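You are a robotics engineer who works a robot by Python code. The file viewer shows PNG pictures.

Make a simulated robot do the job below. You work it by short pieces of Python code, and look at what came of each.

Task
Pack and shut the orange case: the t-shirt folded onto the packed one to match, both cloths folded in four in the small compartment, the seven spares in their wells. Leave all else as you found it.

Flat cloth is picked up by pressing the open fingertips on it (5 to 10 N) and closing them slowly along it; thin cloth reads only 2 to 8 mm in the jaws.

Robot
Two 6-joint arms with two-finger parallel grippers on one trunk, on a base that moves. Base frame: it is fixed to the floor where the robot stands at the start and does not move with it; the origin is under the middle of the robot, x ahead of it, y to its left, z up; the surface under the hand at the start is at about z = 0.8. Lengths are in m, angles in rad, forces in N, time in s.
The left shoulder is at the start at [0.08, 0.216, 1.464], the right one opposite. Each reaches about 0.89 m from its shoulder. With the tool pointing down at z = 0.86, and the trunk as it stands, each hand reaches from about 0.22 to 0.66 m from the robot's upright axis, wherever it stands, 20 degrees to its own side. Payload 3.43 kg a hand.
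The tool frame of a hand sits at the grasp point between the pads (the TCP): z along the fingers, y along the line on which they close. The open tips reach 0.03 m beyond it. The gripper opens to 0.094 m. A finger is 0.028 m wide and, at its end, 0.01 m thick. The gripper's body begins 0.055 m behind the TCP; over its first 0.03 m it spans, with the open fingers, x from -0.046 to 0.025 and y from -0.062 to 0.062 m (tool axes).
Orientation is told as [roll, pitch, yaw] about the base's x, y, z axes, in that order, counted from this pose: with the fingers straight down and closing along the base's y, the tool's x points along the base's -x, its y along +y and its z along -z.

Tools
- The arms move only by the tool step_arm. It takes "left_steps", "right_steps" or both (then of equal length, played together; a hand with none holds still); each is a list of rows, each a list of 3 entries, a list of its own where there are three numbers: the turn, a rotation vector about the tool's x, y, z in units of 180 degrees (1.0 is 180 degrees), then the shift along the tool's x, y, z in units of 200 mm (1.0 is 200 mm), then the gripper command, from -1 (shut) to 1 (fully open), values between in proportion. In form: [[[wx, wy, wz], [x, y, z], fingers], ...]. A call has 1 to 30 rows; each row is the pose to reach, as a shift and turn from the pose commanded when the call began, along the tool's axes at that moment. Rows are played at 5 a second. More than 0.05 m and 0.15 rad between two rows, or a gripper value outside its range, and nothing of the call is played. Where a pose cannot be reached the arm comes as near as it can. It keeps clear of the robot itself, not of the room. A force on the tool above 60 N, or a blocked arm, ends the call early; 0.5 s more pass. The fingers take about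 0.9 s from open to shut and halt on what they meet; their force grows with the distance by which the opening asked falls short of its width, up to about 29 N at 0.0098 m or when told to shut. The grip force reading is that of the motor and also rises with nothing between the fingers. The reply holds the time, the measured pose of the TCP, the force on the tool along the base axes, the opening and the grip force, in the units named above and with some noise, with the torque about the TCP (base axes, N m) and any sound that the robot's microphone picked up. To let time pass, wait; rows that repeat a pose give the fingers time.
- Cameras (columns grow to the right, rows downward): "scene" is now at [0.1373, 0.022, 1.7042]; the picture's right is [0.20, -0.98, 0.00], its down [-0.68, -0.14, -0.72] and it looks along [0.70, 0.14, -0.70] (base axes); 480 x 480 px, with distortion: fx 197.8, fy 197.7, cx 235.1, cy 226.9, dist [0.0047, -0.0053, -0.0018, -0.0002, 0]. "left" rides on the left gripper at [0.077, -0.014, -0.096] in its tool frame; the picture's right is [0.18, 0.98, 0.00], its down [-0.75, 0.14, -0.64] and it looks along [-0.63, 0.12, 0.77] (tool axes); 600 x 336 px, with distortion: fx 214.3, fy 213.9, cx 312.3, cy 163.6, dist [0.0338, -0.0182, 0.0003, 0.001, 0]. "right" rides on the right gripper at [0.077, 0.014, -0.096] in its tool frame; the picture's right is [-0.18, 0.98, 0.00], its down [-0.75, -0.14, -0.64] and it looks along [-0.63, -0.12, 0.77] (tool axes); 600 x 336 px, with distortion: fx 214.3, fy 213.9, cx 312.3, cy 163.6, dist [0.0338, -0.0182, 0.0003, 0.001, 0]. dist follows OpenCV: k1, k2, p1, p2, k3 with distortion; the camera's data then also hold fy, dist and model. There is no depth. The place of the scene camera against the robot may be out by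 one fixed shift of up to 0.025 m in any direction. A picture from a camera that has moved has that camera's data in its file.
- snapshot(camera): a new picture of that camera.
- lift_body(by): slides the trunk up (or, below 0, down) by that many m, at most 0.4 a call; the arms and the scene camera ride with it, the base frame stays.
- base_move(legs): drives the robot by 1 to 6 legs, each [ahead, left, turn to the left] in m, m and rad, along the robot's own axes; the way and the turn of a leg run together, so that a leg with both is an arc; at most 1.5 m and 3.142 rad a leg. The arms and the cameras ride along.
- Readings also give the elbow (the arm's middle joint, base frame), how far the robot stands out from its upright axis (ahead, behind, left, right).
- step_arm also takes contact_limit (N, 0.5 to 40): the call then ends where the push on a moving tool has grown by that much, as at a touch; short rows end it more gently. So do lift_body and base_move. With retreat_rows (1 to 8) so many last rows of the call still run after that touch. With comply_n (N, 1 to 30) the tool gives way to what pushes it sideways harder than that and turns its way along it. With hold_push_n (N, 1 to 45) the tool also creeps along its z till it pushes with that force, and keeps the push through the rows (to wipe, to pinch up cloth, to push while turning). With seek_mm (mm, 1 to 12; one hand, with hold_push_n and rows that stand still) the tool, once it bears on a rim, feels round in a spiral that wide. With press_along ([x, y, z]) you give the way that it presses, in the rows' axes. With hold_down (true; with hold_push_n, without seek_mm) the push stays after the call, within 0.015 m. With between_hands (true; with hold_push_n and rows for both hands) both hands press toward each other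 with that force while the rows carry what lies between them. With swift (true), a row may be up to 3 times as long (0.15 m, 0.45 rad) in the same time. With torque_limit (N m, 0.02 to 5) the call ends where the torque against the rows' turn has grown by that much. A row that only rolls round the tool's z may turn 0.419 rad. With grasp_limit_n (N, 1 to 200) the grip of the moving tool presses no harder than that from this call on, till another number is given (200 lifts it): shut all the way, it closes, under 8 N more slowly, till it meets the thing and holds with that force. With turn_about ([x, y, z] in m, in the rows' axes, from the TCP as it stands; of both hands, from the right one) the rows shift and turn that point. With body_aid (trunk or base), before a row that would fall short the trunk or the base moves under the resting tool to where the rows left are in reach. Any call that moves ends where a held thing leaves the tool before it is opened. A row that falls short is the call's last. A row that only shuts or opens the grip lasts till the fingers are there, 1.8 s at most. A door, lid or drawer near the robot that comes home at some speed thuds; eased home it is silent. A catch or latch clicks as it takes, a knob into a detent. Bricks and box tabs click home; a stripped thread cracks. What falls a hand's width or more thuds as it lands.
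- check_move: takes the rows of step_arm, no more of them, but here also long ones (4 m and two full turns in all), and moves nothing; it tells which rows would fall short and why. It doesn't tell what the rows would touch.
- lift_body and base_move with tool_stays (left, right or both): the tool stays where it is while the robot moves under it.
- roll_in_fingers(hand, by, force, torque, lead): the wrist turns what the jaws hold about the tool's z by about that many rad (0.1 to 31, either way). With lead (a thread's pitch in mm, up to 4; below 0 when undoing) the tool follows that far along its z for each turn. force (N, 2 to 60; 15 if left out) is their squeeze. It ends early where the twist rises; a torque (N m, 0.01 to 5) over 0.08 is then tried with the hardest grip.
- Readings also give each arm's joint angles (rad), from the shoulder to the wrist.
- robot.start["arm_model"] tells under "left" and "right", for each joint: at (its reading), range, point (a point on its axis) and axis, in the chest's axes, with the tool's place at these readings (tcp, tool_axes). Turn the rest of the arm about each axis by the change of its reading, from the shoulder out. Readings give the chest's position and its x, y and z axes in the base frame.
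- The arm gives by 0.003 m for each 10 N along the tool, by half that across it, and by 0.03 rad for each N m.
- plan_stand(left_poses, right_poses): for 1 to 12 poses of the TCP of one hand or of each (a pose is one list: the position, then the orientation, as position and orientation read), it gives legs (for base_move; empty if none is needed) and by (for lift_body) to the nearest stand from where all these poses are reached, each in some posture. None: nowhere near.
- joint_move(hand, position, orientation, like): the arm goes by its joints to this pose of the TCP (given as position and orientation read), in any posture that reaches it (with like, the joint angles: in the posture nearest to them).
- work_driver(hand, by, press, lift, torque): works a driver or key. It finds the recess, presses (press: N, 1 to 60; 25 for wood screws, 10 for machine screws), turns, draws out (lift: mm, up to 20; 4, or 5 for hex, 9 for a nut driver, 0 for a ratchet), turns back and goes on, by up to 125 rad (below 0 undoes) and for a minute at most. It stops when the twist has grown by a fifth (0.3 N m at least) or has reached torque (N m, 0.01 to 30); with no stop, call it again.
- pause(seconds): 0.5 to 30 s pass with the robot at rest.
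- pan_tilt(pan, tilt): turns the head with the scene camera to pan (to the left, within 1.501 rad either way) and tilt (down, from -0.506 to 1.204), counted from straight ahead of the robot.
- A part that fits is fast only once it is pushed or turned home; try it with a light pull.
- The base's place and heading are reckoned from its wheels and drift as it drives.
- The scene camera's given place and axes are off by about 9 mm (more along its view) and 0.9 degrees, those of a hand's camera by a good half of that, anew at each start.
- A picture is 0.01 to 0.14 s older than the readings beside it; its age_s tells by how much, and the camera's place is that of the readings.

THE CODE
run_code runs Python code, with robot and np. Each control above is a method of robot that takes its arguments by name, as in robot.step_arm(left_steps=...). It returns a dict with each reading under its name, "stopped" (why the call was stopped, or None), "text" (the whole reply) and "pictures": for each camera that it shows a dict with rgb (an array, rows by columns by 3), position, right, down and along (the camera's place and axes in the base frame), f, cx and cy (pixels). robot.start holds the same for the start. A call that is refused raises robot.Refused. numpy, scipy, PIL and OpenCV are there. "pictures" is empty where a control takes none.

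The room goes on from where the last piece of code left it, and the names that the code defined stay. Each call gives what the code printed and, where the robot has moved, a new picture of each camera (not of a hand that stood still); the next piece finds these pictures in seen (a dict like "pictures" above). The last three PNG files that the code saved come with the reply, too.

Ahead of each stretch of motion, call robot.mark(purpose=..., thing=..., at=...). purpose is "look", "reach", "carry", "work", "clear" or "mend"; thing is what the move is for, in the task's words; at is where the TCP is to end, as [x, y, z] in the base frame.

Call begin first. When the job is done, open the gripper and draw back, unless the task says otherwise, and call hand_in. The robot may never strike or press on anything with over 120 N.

Request:
begin()

```text
The code runs in /workdir/runs/start0.
clock: 0.0
left_position: [0.4187, 0.2655, 0.999]
left_orientation: [0.0, -0.002, 0.0]
left_ft_force: [0.0, 0.0, 0.0]
left_moment: [0.0, 0.0, 0.0]
left_finger_gap: 0.0939
left_gripper_force: 0.0
left_joint angles: [0.147, 0.005, 0.0, 2.007, 0.0, -2.009, -0.147]
left_elbow: [0.118, 0.221, 1.102]
right_position: [0.3801, -0.0888, 0.9986]
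right_orientation: [0.002, -0.004, -0.004]
right_ft_force: [0.0, 0.0, 0.0]
right_moment: [0.0, 0.0, 0.0]
right_finger_gap: 0.0939
right_gripper_force: 0.1
right_joint angles: [-0.4, -0.042, 0.0, 2.056, 0.0, -2.011, 0.403]
right_elbow: [0.1, -0.207, 1.101]
trunk travel left (down, up): [-0.796, 0.044]
robot x, y, heading: [-0.0021, 0.0025, 0.001]
stands out: [0.46, 0.33, 0.33, 0.31]
chest position: [0.0002, 0.0, 1.4641]
chest axes: [[1.0, 0.0, -0.0002], [0.0, 1.0, 0.0], [0.0002, 0.0, 1.0]]
head pan, tilt: [0.202, 0.77]
at 0 s; pictures: scene, right, left
```

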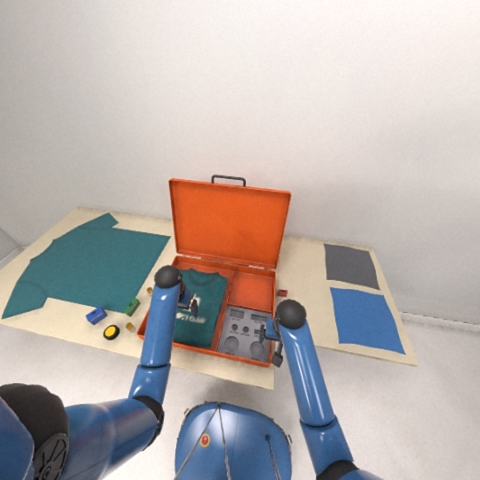

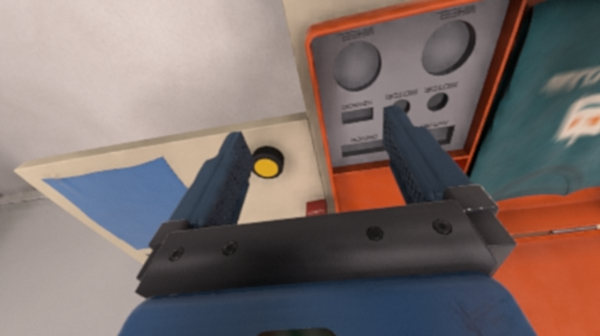

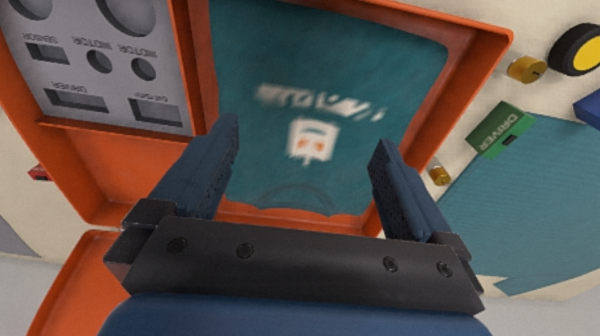

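```python
import numpy as np, cv2
from PIL import Image
print(robot.start.keys())
P=robot.start['pictures']
for k,v in P.items():
    print(k,{a:(b if a!='rgb' else b.shape) for a,b in v.items()})
print(robot.start['arm_model'])
def save(img,name,scale=1,box=None):
    im=Image.fromarray(img)
    if box: im=im.crop(box)
    if scale!=1: im=im.resize((int(im.width*scale),int(im.height*scale)),Image.BICUBIC)
    im.save(name)
save(P['scene']['rgb'],'a.png',3,(0,150,440,420))
save(P['left']['rgb'],'b.png',2)
save(P['right']['rgb'],'c.png',2)
print([m for m in dir(robot) if not m.startswith('_')])
```

```text
dict_keys(['stopped', 'text', 'clock', 'left_position', 'left_orientation', 'left_ft_force', 'left_moment', 'left_finger_gap', 'left_gripper_force', 'left_joint angles', 'left_elbow', 'right_position', 'right_orientation', 'right_ft_force', 'right_moment', 'right_finger_gap', 'right_gripper_force', 'right_joint angles', 'right_elbow', 'trunk travel left (down, up)', 'robot x, y, heading', 'stands out', 'chest position', 'chest axes', 'head pan, tilt', 'pictures', 'arm_model'])
scene {'position': array([0.1373, 0.022 , 1.7042]), 'right': array([ 0.2013, -0.9795,  0.    ]), 'down': array([-0.6815, -0.1401, -0.7183]), 'along': array([ 0.7036,  0.1446, -0.6957]), 'f': 197.8, 'cx': 235.1, 'cy': 226.9, 'fy': 197.7, 'dist': array([ 0.0047, -0.0053, -0.0018, -0.0002,  0.    ]), 'model': 'radial', 'age_s': 0.033, 'rgb': (480, 480, 3)}
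right {'position': array([ 0.3028, -0.0733,  1.0945]), 'right': array([0.1871, 0.9823, 0.0032]), 'down': array([ 0.7508, -0.1451,  0.6444]), 'along': array([ 0.6334, -0.1182, -0.7647]), 'f': 214.3, 'cx': 312.3, 'cy': 163.6, 'fy': 213.9, 'dist': array([ 0.0338, -0.0182,  0.0003,  0.001 ,  0.    ]), 'model': 'radial', 'age_s': 0.024, 'rgb': (336, 600, 3)}
left {'position': array([0.342 , 0.2515, 1.095 ]), 'right': array([-0.1846,  0.9829,  0.0016]), 'down': array([0.7525, 0.1403, 0.6435]), 'along': array([ 0.6322,  0.1199, -0.7654]), 'f': 214.3, 'cx': 312.3, 'cy': 163.6, 'fy': 213.9, 'dist': array([ 0.0338, -0.0182,  0.0003,  0.001 ,  0.    ]), 'model': 'radial', 'age_s': 0.046, 'rgb': (336, 600, 3)}
{'left': {'at': [0.14608, 0.00471, 0.0, 2.00748, -0.00035, -2.00975, -0.14591], 'range': [[-1.8675, 1.8675], [-1.15192, 2.16421], [0.0, 0.0], [0.03491, 2.56563], [-2.86234, 2.86234], [-2.00713, 2.00713], [-3.00197, 3.00197]], 'point': [[0.0797, 0.2156, 0.1021], [0.0798, 0.2156, 0.0002], [0.0803, 0.2157, -0.1085], [0.1181, 0.2212, -0.362], [0.2247, 0.2369, -0.352], [0.4178, 0.2653, -0.2597], [0.418, 0.2654, -0.3297]], 'axis': [[-0.0002, 0.0, 1.0], [0.1456, -0.9893, 0.0], [0.0, 0.0, 0.0], [0.1456, -0.9893, 0.0], [-0.8944, -0.1316, -0.4274], [0.1457, -0.9893, -0.0003], [-0.0027, -0.0007, 1.0]], 'slides': [False, False, False, False, False, False, False], 'tcp': [0.4184, 0.2655, -0.4647], 'tool_axes': [[-1.0, -0.0003, -0.0027], [-0.0003, 1.0, 0.0007], [0.0027, 0.0007, -1.0]]}, 'right': {'at': [-0.40038, -0.04119, 0.0, 2.05652, -0.00035, -2.01079, 0.40335], 'range': [[-1.8675, 1.8675], [-1.15192, 2.16421], [0.0, 0.0], [0.03491, 2.56563], [-2.86234, 2.86234], [-2.00713, 2.00713], [-3.00197, 3.00197]], 'point': [[0.0797, -0.2157, 0.1021], [0.0798, -0.2157, 0.0002], [0.0757, -0.2174,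 -0.1084], [0.1002, -0.2071, -0.3634], [0.1993, -0.1651, -0.3531], [0.3788, -0.0891, -0.2602], [0.3791, -0.089, -0.3302]], 'axis': [[0.0002, 0.0, -1.0], [0.3897, -0.9209, 0.0], [0.0, 0.0, 0.0], [0.3897, -0.9209, 0.0], [0.8313, 0.3518, 0.4303], [0.3896, -0.921, 0.0004], [0.0046, 0.0016, -1.0]], 'slides': [False, False, False, False, False, False, False], 'tcp': [0.3798, -0.0888, -0.4652], 'tool_axes': [[-1.0, 0.0032, -0.0046], [0.0032, 1.0, 0.0016], [0.0046, 0.0016, -1.0]]}}
['Refused', 'start']
at 0 s; pictures: a.png, b.png, c.png
```

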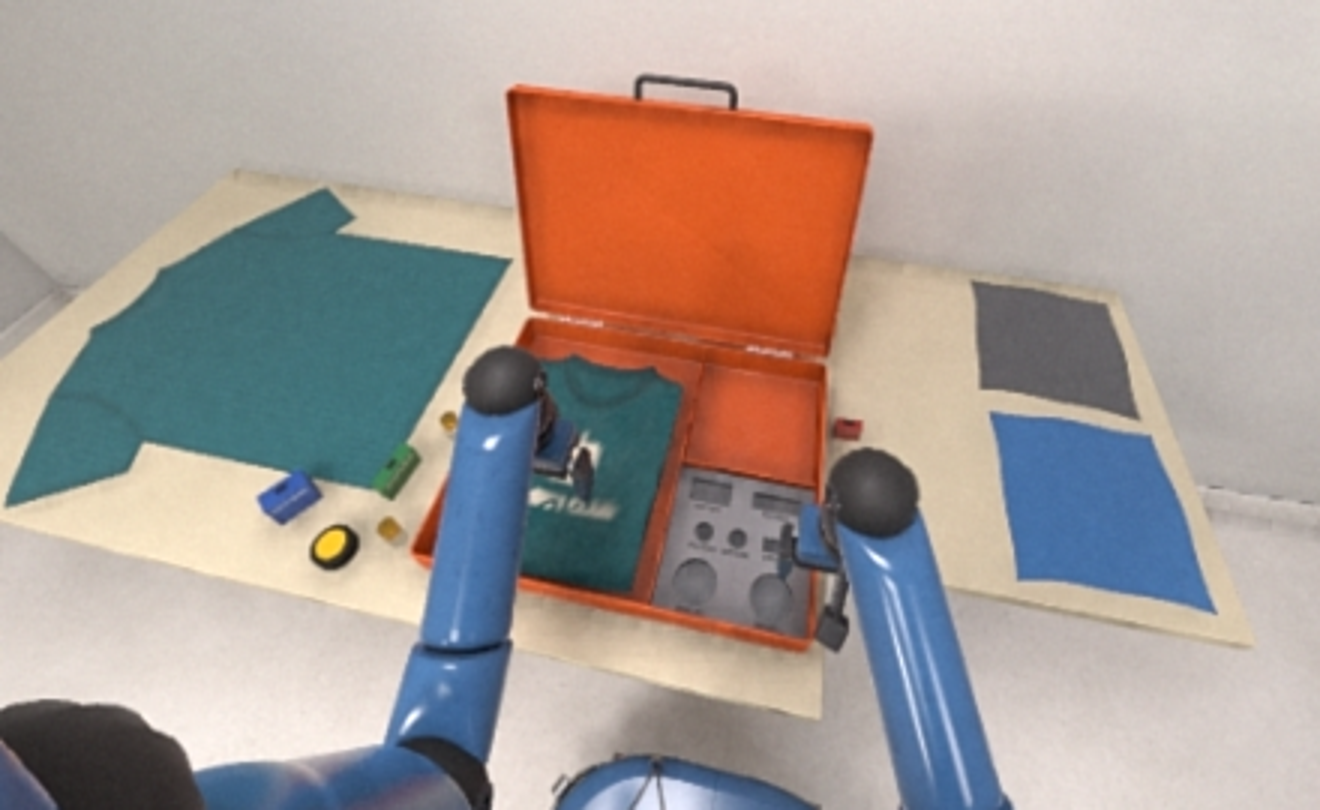

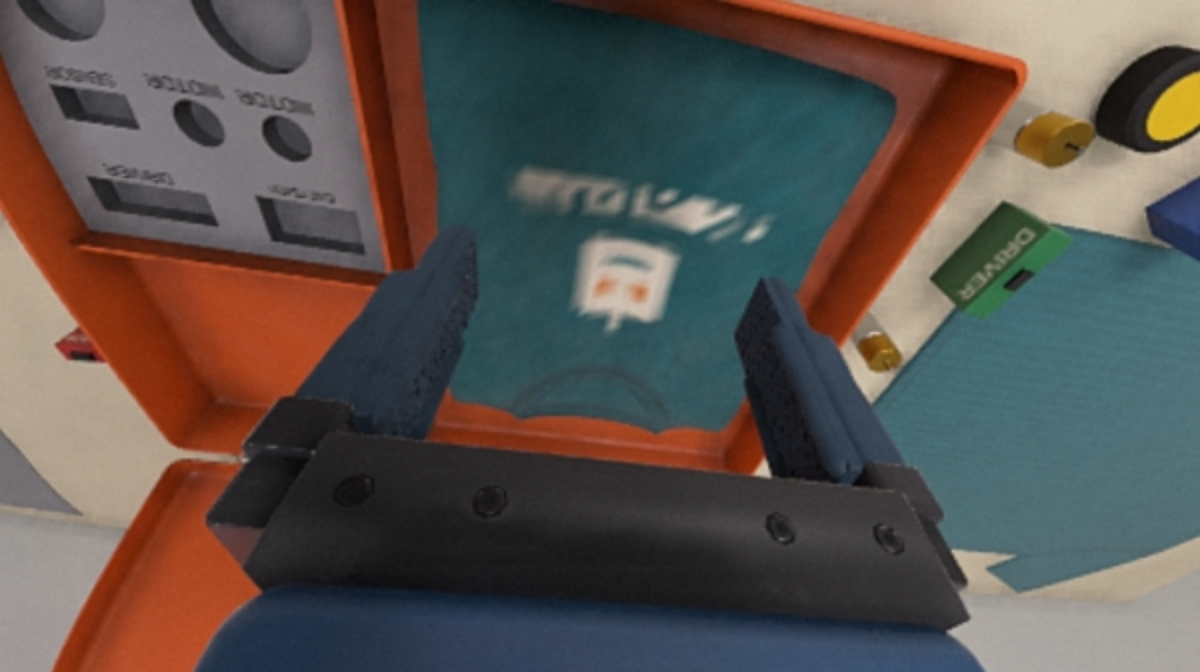

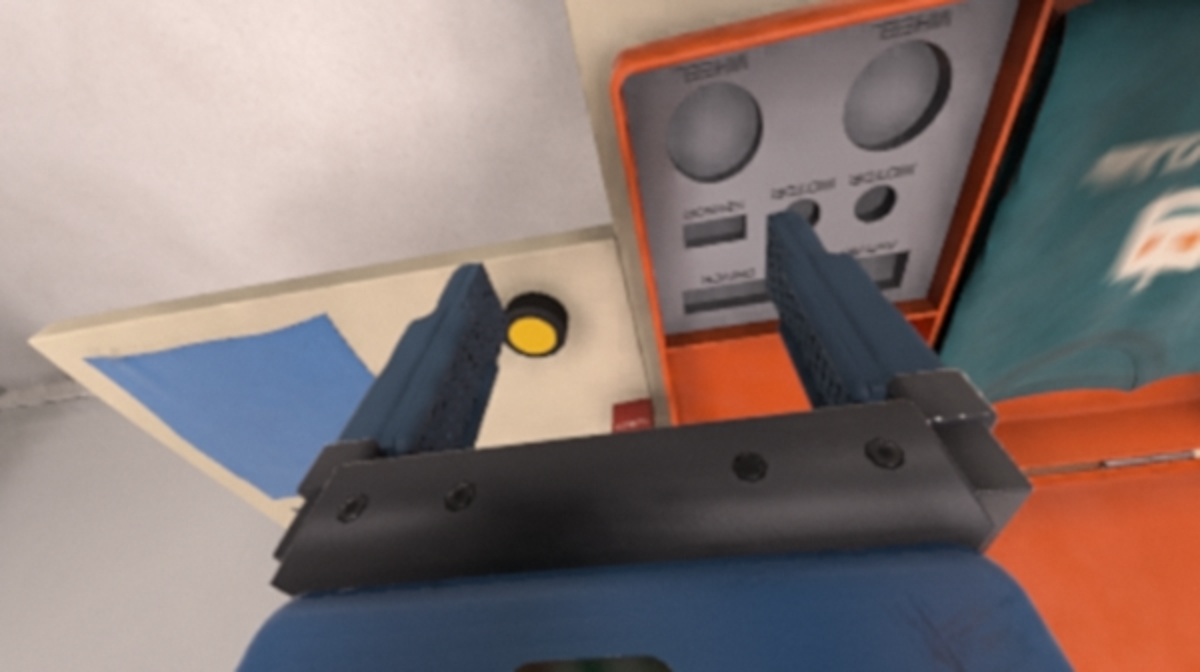

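```python
from scipy.spatial.transform import Rotation as Rot
from PIL import ImageDraw
def K_of(p): return np.array([[p['f'],0,p['cx']],[0,p.get('fy',p['f']),p['cy']],[0,0,1.]])
def Rc(p):
    R=np.array([p['right'],p['down'],p['along']],float)
    u,s,vt=np.linalg.svd(R); return u@vt
def ray(p,uv):
    uv=np.array(uv,float).reshape(-1,1,2)
    n=cv2.undistortPoints(uv,K_of(p),np.array(p['dist'],float)).reshape(-1,2)
    d=np.c_[n,np.ones(len(n))]@Rc(p)
    return d/np.linalg.norm(d,axis=1,keepdims=True)
def onz(p,uv,z):
    d=ray(p,uv); o=np.array(p['position'])
    t=(z-o[2])/d[:,2]
    r=o+d*t[:,None]
    return r[0] if len(r)==1 else r
def proj(p,X):
    X=np.array(X,float).reshape(-1,3)
    c=(X-np.array(p['position']))@Rc(p).T
    x=c[:,0]/c[:,2]; y=c[:,1]/c[:,2]; r2=x*x+y*y
    k1,k2,p1,p2,k3=p['dist']
    rad=1+k1*r2+k2*r2*r2+k3*r2**3
    xd=x*rad+2*p1*x*y+p2*(r2+2*x*x); yd=y*rad+p1*(r2+2*y*y)+2*p2*x*y
    uv=np.c_[p['f']*xd+p['cx'],p.get('fy',p['f'])*yd+p['cy']]
    uv[(c[:,2]<=0.001)|(r2>3.3)]=-1e4
    return uv
def tri(obs):
    A=np.zeros((3,3));b=np.zeros(3)
    for p,uv in obs:
        d=ray(p,uv)[0];M=np.eye(3)-np.outer(d,d);A+=M;b+=M@np.array(p['position'])
    X=np.linalg.solve(A,b)
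    return X,[np.round(proj(p,X)[0]-uv,1) for p,uv in obs]
def top(p,z,xr,yr,res=0.001,grid=0.05,name=None,img=None,marks=None):
    # up = +x, left = +y
    xs=np.arange(xr[1],xr[0],-res); ys=np.arange(yr[1],yr[0],-res)
    Y,X=np.meshgrid(ys,xs)
    uv=proj(p,np.c_[X.ravel(),Y.ravel(),np.full(X.size,z)]).astype(np.float32)
    im=cv2.remap(p['rgb'] if img is None else img,uv[:,0].reshape(X.shape),uv[:,1].reshape(X.shape),cv2.INTER_CUBIC)
    if name:
        I=Image.fromarray(im);D=ImageDraw.Draw(I,'RGBA')
        if grid:
            for x in np.arange(np.ceil(xr[0]/grid)*grid,xr[1],grid):
                r=(xr[1]-x)/res;D.line([(0,r),(I.width,r)],fill=(255,255,255,70));D.text((2,r),'%.2f'%x,fill=(255,0,255,255))
            for y in np.arange(np.ceil(yr[0]/grid)*grid,yr[1],grid):
                c=(yr[1]-y)/res;D.line([(c,0),(c,I.height)],fill=(255,255,255,70));D.text((c+2,2),'%.2f'%y,fill=(255,0,255,255))
        if marks is not None:
            for m in marks:
                r=(xr[1]-m[0])/res;c=(yr[1]-m[1])/res
                D.line([(c-5,r),(c+5,r)],fill=(255,0,0,255));D.line([(c,r-5),(c,r+5)],fill=(255,0,0,255))
        I.save(name)
    return im
def snap(cam,n=4):
    ps=[robot.snapshot(camera=cam)['pictures'][cam] for i in range(n)]
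    p=dict(ps[-1]); p['rgb']=np.clip(np.mean([q['rgb'].astype(float) for q in ps],0)+.5,0,255).astype(np.uint8)
    return p
S0=snap('scene',8);L0=snap('left',6);R0=snap('right',6)
print(S0['position'],L0['position'],R0['position'])
top(S0,0.8,(0.15,1.1),(-0.8,1.3),0.0014,0.1,'a.png')
top(L0,0.8,(0.2,0.9),(-0.2,0.8),0.001,0.05,'b.png')
top(R0,0.8,(0.2,0.9),(-0.7,0.3),0.001,0.05,'c.png')
```

```text
[0.1373 0.022  1.7042] [0.342  0.2515 1.095 ] [ 0.3028 -0.0733  1.0945]
at 0 s; pictures: a.png, b.png, c.png
```

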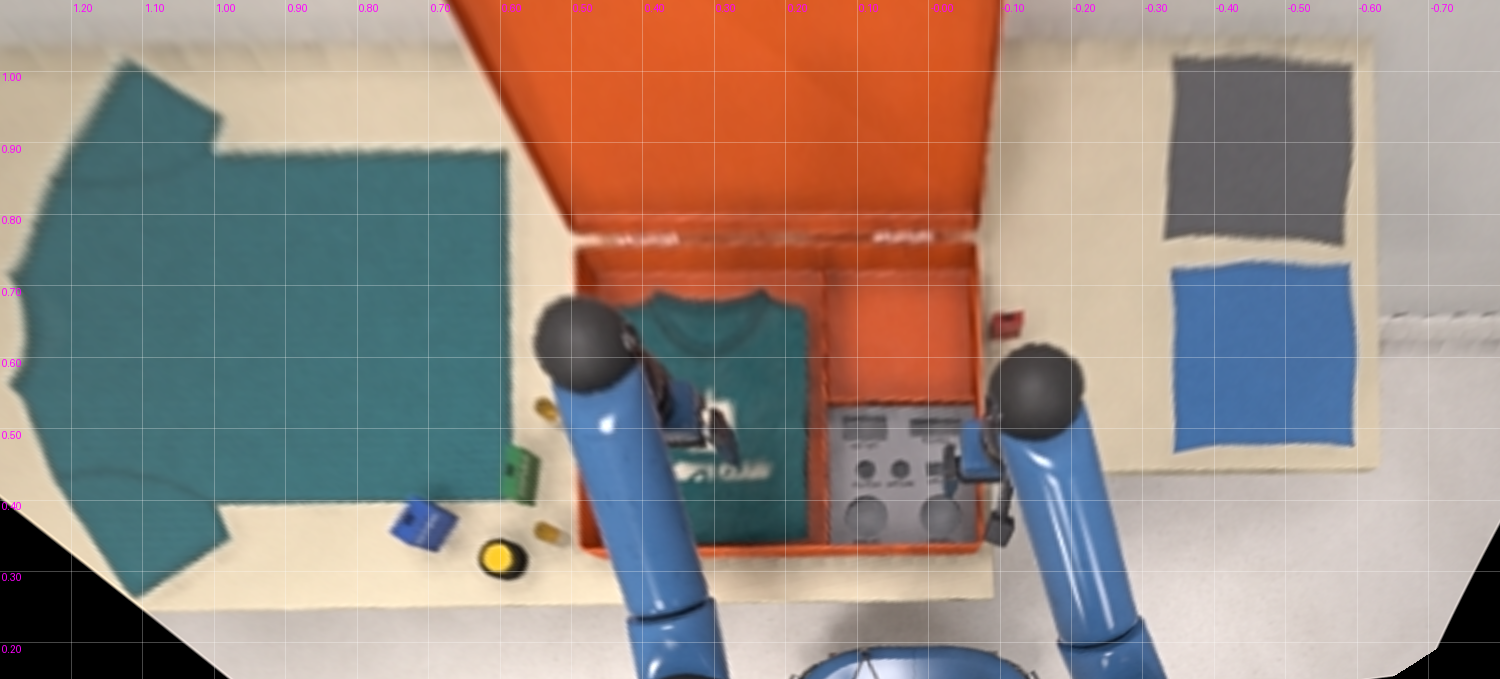

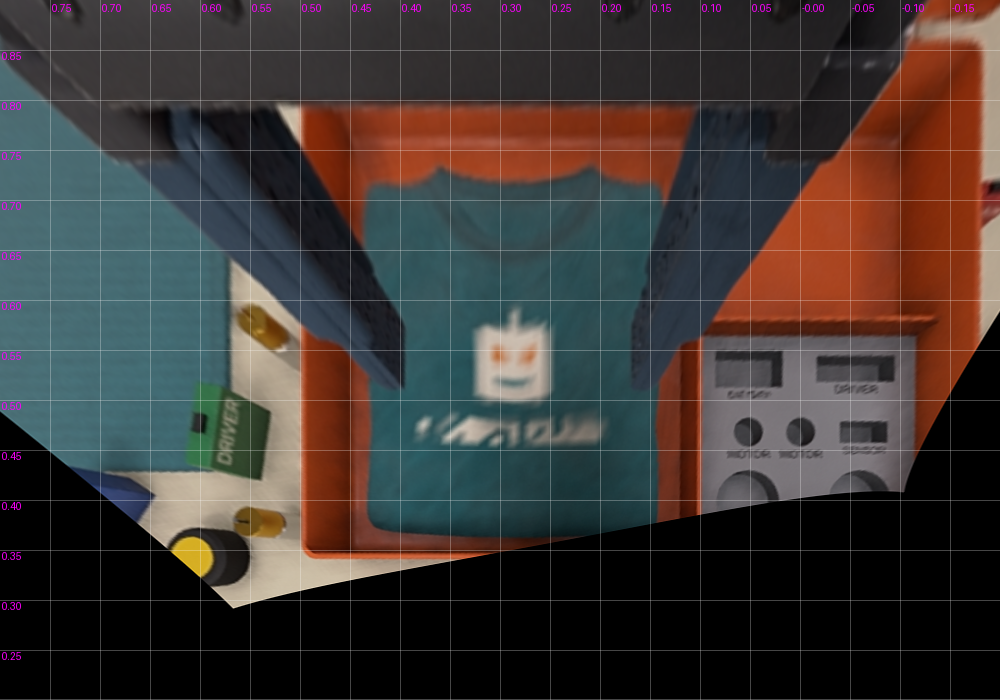

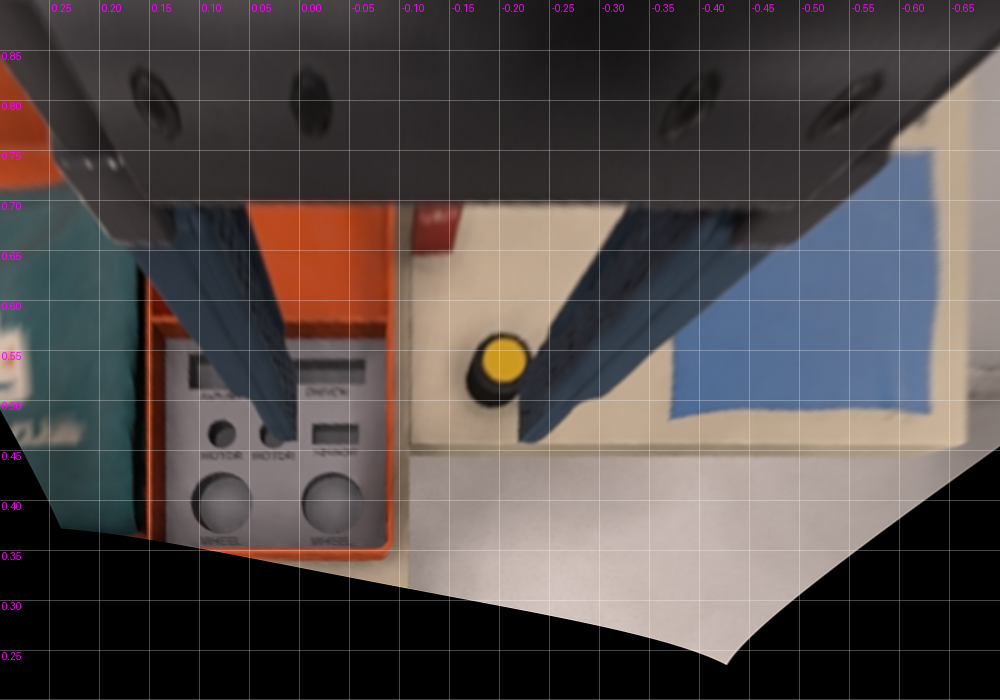

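```python
def zoom(p,box,scale,name,step=10,marks=None,polys=None):
    img=p['rgb'] if isinstance(p,dict) else p
    im=Image.fromarray(img).crop(box); im=im.resize((im.width*scale,im.height*scale),Image.BICUBIC)
    D=ImageDraw.Draw(im,'RGBA')
    f=lambda u,v:((u-box[0]+.5)*scale,(v-box[1]+.5)*scale)
    if step:
        for u in range(-(-box[0]//step)*step,box[2],step):
            x=f(u,0)[0];D.line([(x,0),(x,im.height)],fill=(255,255,255,45));D.text((x+1,1),str(u),fill=(255,0,255,255))
        for v in range(-(-box[1]//step)*step,box[3],step):
            y=f(0,v)[1];D.line([(0,y),(im.width,y)],fill=(255,255,255,45));D.text((1,y+1),str(v),fill=(255,0,255,255))
    if marks is not None:
        for u,v in marks:
            x,y=f(u,v);D.line([(x-6,y),(x+6,y)],fill=(255,0,0,255));D.line([(x,y-6),(x,y+6)],fill=(255,0,0,255))
    if polys is not None:
        for pl in polys:
            D.line([f(u,v) for u,v in pl],fill=(0,255,255,255))
    im.save(name)
zoom(S0,(70,240,300,400),6,'a.png')
zoom(L0,(0,0,260,200),5,'b.png')
zoom(R0,(240,0,520,230),5,'c.png')
```

```text
at 0 s; pictures: a.png, b.png, c.png
```

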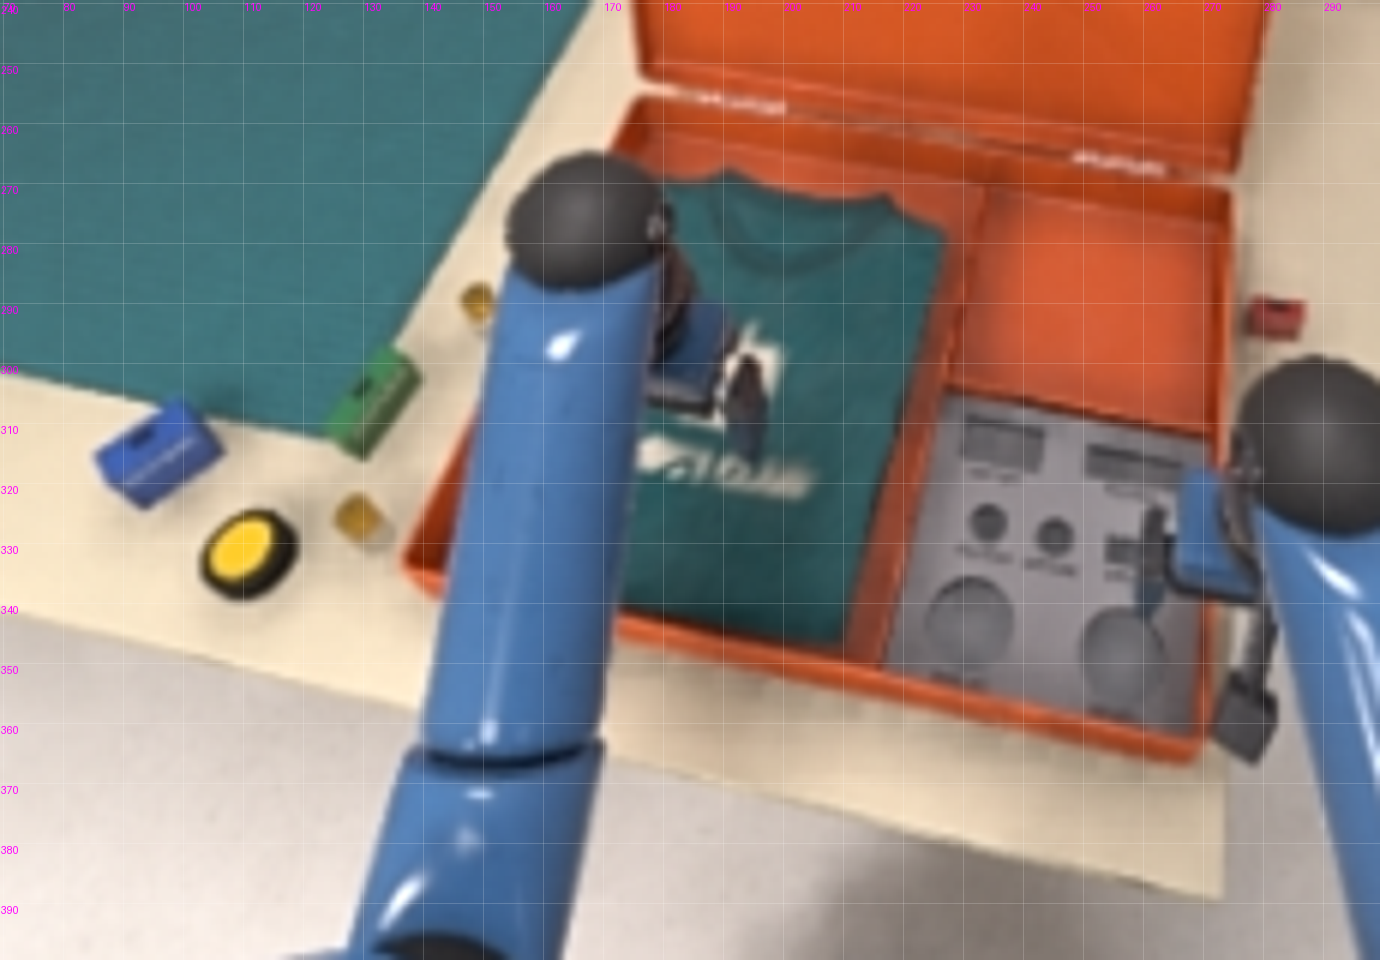

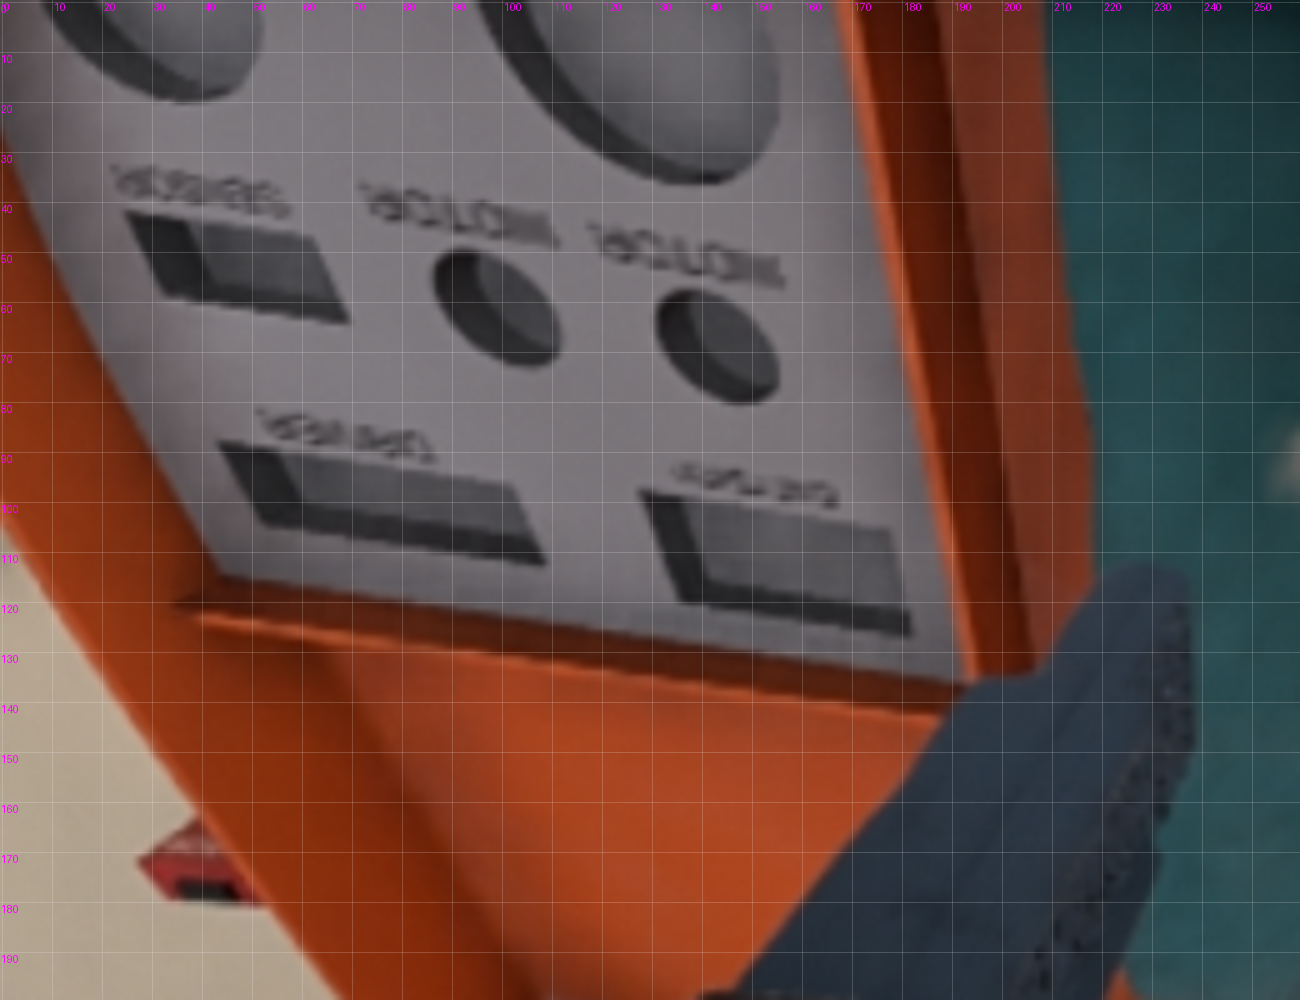

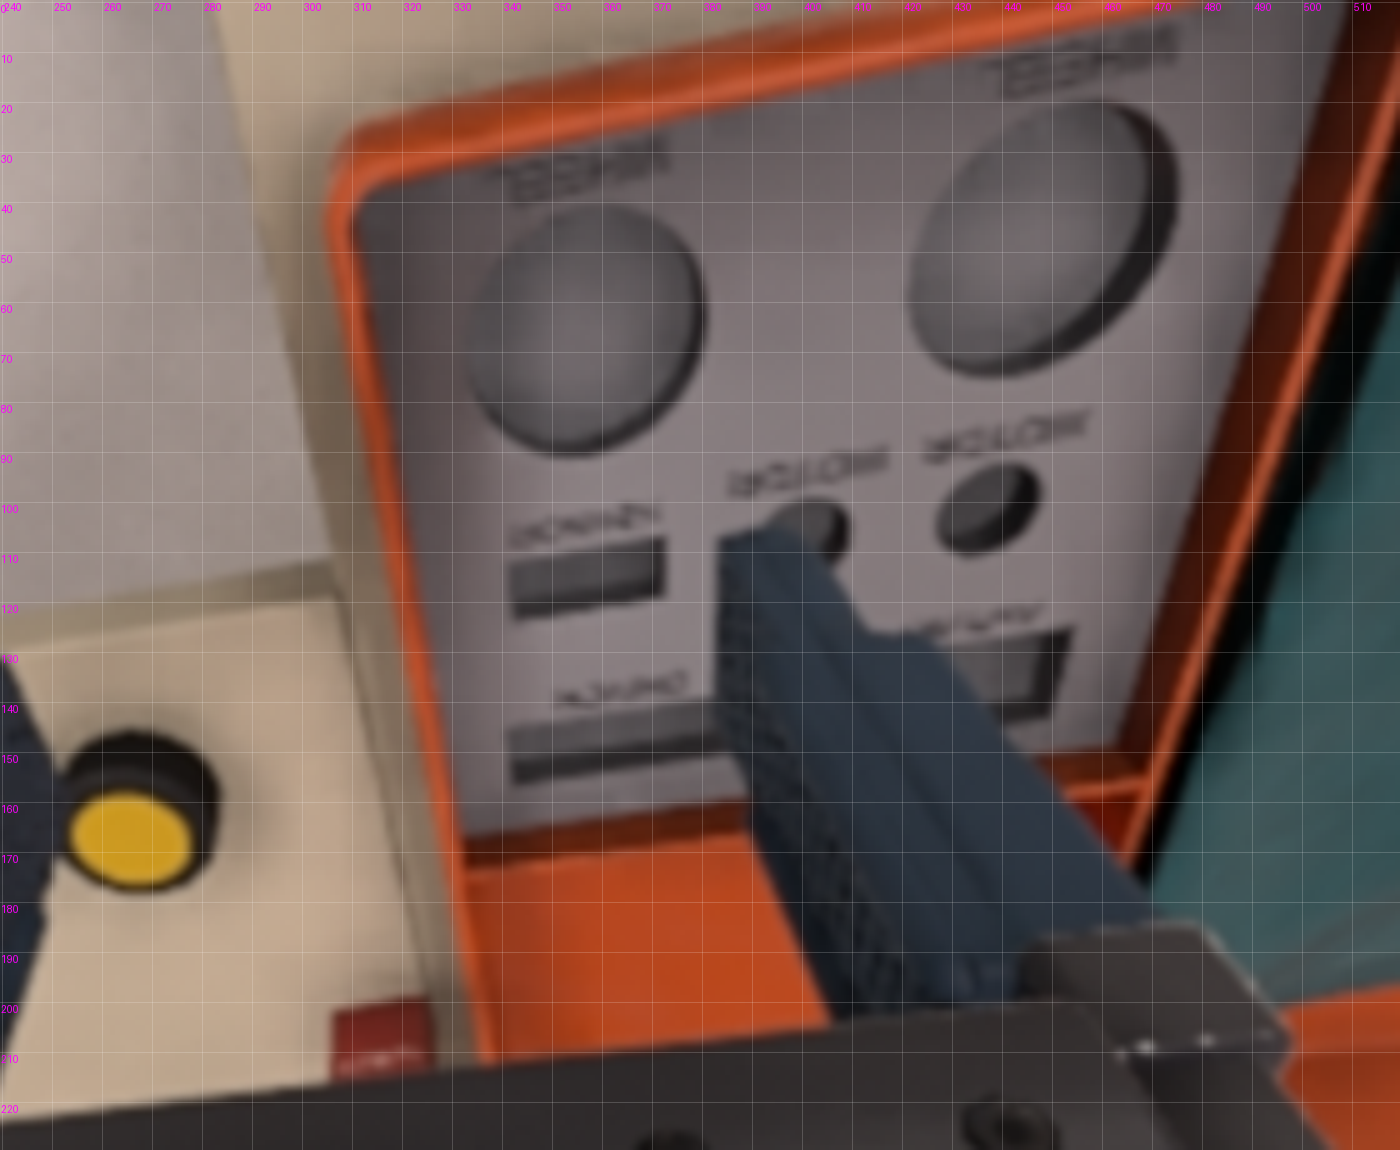

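```python
np.set_printoptions(precision=4,suppress=True,linewidth=160)
pairs={'sens nr':((24.3,41.3),(341,112.3)),'sens nl':((62.2,47.3),(372.4,106.6)),'sens fl':((69.6,64.4),(372.6,118.6)),'sens fr':((32.3,58.6),(342,123.7)),
'drv nr':((42.8,87.3),(340.6,145.4)),'drv fr':((52.5,104.4),(342,156.7)),'bat nl':((177.6,105.6),(454.4,124.9)),'bat fl':((182,127),(449.6,142.6)),'motL':((143.1,68.7),(437.2,101.5))}
for k,(a,b) in pairs.items():
    print(k,tri([(L0,a),(R0,b)]))
print('motL scene',tri([(L0,(143.1,68.7)),(R0,(437.2,101.5)),(S0,(234,326.5))]), proj(S0,tri([(L0,(143.1,68.7)),(R0,(437.2,101.5))])[0]))
zoom(L0,(420,0,600,310),5,'b.png')
zoom(R0,(0,100,330,280),4,'c.png')
zoom(S0,(270,230,430,380),7,'a.png')
```

```text
sens nr (array([ 0.4466, -0.0593,  0.8226]), [array([ 0.1, -1.6]), array([0.1, 1.3])])
sens nl (array([ 0.4471, -0.0166,  0.8219]), [array([ 0.1, -2. ]), array([0. , 1.6])])
sens fl (array([ 0.4658, -0.0165,  0.8222]), [array([ 0.2, -2.1]), array([0. , 1.8])])
sens fr (array([ 0.4657, -0.0597,  0.8221]), [array([ 0.2, -2.1]), array([0.1, 1.7])])
drv nr (array([ 0.5026, -0.0656,  0.8225]), [array([ 0.3, -1.5]), array([0.1, 1.3])])
drv fr (array([ 0.5263, -0.0656,  0.822 ]), [array([ 0.4, -1.7]), array([0.1, 1.4])])
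bat nl (array([0.4983, 0.0982, 0.8218]), [array([ 0.3, -1.4]), array([-0. ,  1.4])])
bat fl (array([0.5303, 0.0981, 0.8224]), [array([ 0.4, -1.9]), array([0.1, 1.8])])
motL (array([0.4563, 0.0677, 0.8216]), [array([ 0.1, -1.7]), array([-0.1,  1.5])])
motL scene (array([0.4481, 0.0758, 0.8251]), [array([ 3.7, -6.8]), array([ 9. , -4.4]), array([ 3.4, -2.6])]) [[239.6374 322.67  ]]
at 0 s; pictures: b.png, c.png, a.png
```

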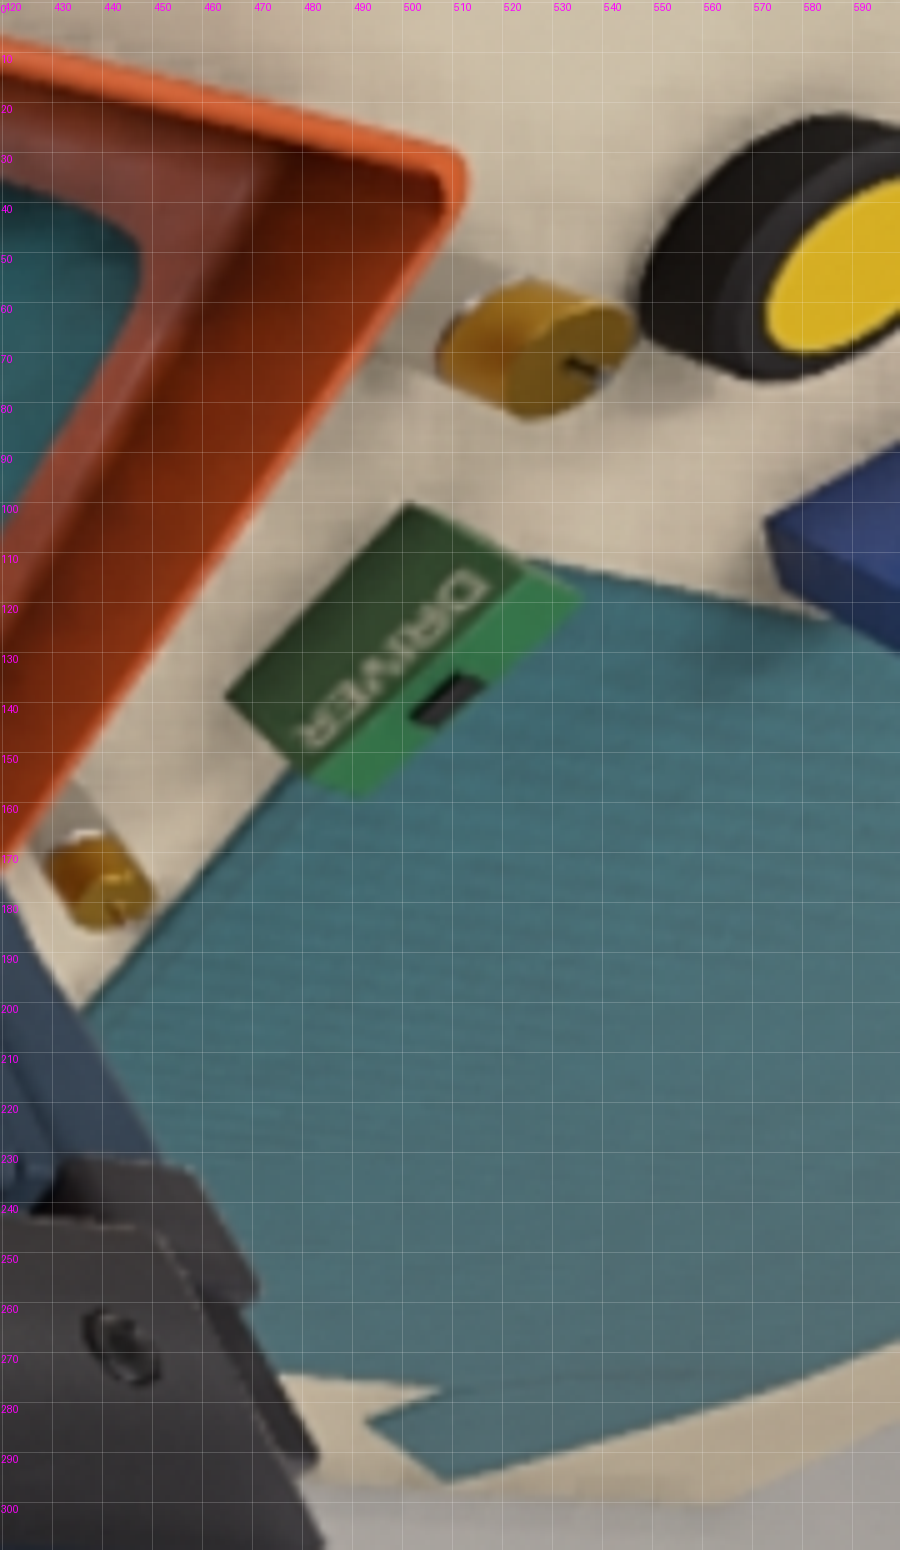

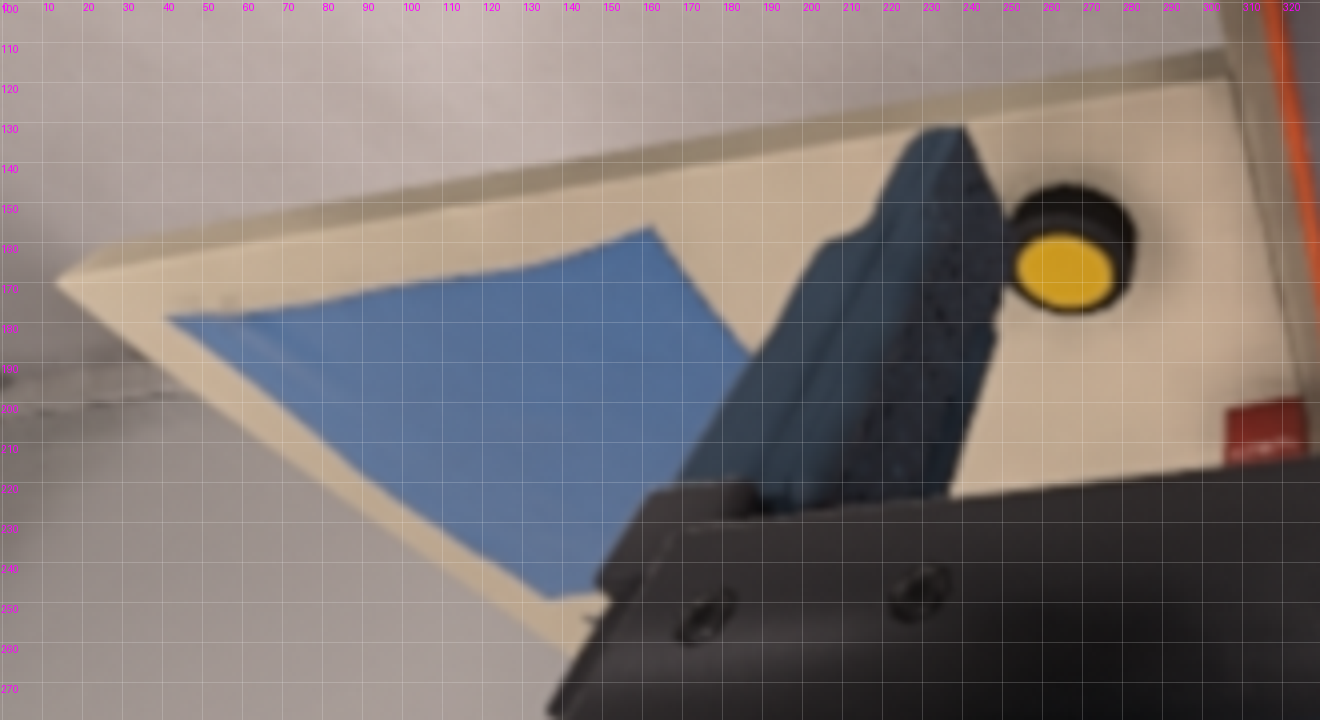

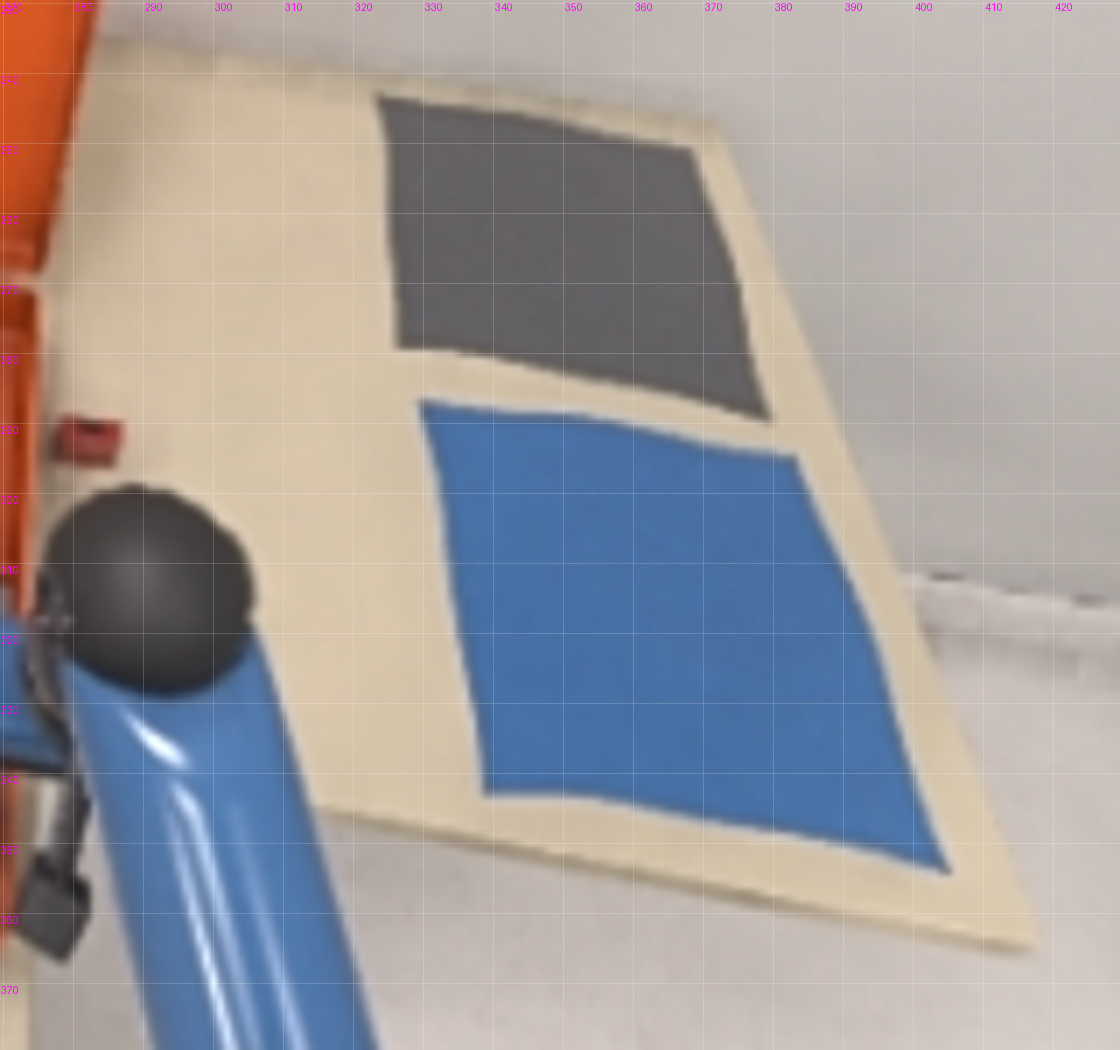

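```python
robot.mark(purpose="look",thing="t-shirt and the room at the table",at=[0.4187,0.2655,0.999])
r=robot.pan_tilt(pan=0.85,tilt=1.1)
print(r['text'])
S1=snap('scene',8)
save(S1['rgb'],'a.png',2.5)
top(S1,0.8,(0.1,1.15),(-0.2,1.6),0.0014,0.1,'b.png')
```

```text
clock: 1.4
left_position: [0.4187, 0.2655, 0.999]
left_orientation: [0.0, -0.002, 0.0]
left_ft_force: [-0.7, 0.5, 1.1]
left_moment: [-0.06, -0.07, 0.02]
left_finger_gap: 0.0939
left_gripper_force: 0.0
left_joint angles: [0.147, 0.005, 0.0, 2.007, 0.0, -2.009, -0.147]
left_elbow: [0.118, 0.221, 1.102]
right_position: [0.3801, -0.0888, 0.9986]
right_orientation: [0.002, -0.004, -0.004]
right_ft_force: [-0.2, 0.0, -0.2]
right_moment: [0.01, -0.04, -0.02]
right_finger_gap: 0.0939
right_gripper_force: 0.0
right_joint angles: [-0.4, -0.042, 0.0, 2.056, 0.0, -2.011, 0.403]
right_elbow: [0.1, -0.207, 1.101]
trunk travel left (down, up): [-0.796, 0.044]
robot x, y, heading: [-0.0021, 0.0025, 0.001]
stands out: [0.46, 0.33, 0.33, 0.31]
chest position: [0.0002, 0.0, 1.4641]
chest axes: [[1.0, 0.0, -0.0001], [0.0, 1.0, 0.0], [0.0001, 0.0, 1.0]]
head pan, tilt: [0.848, 1.098]
at 1 s; pictures: scene, a.png, b.png
```

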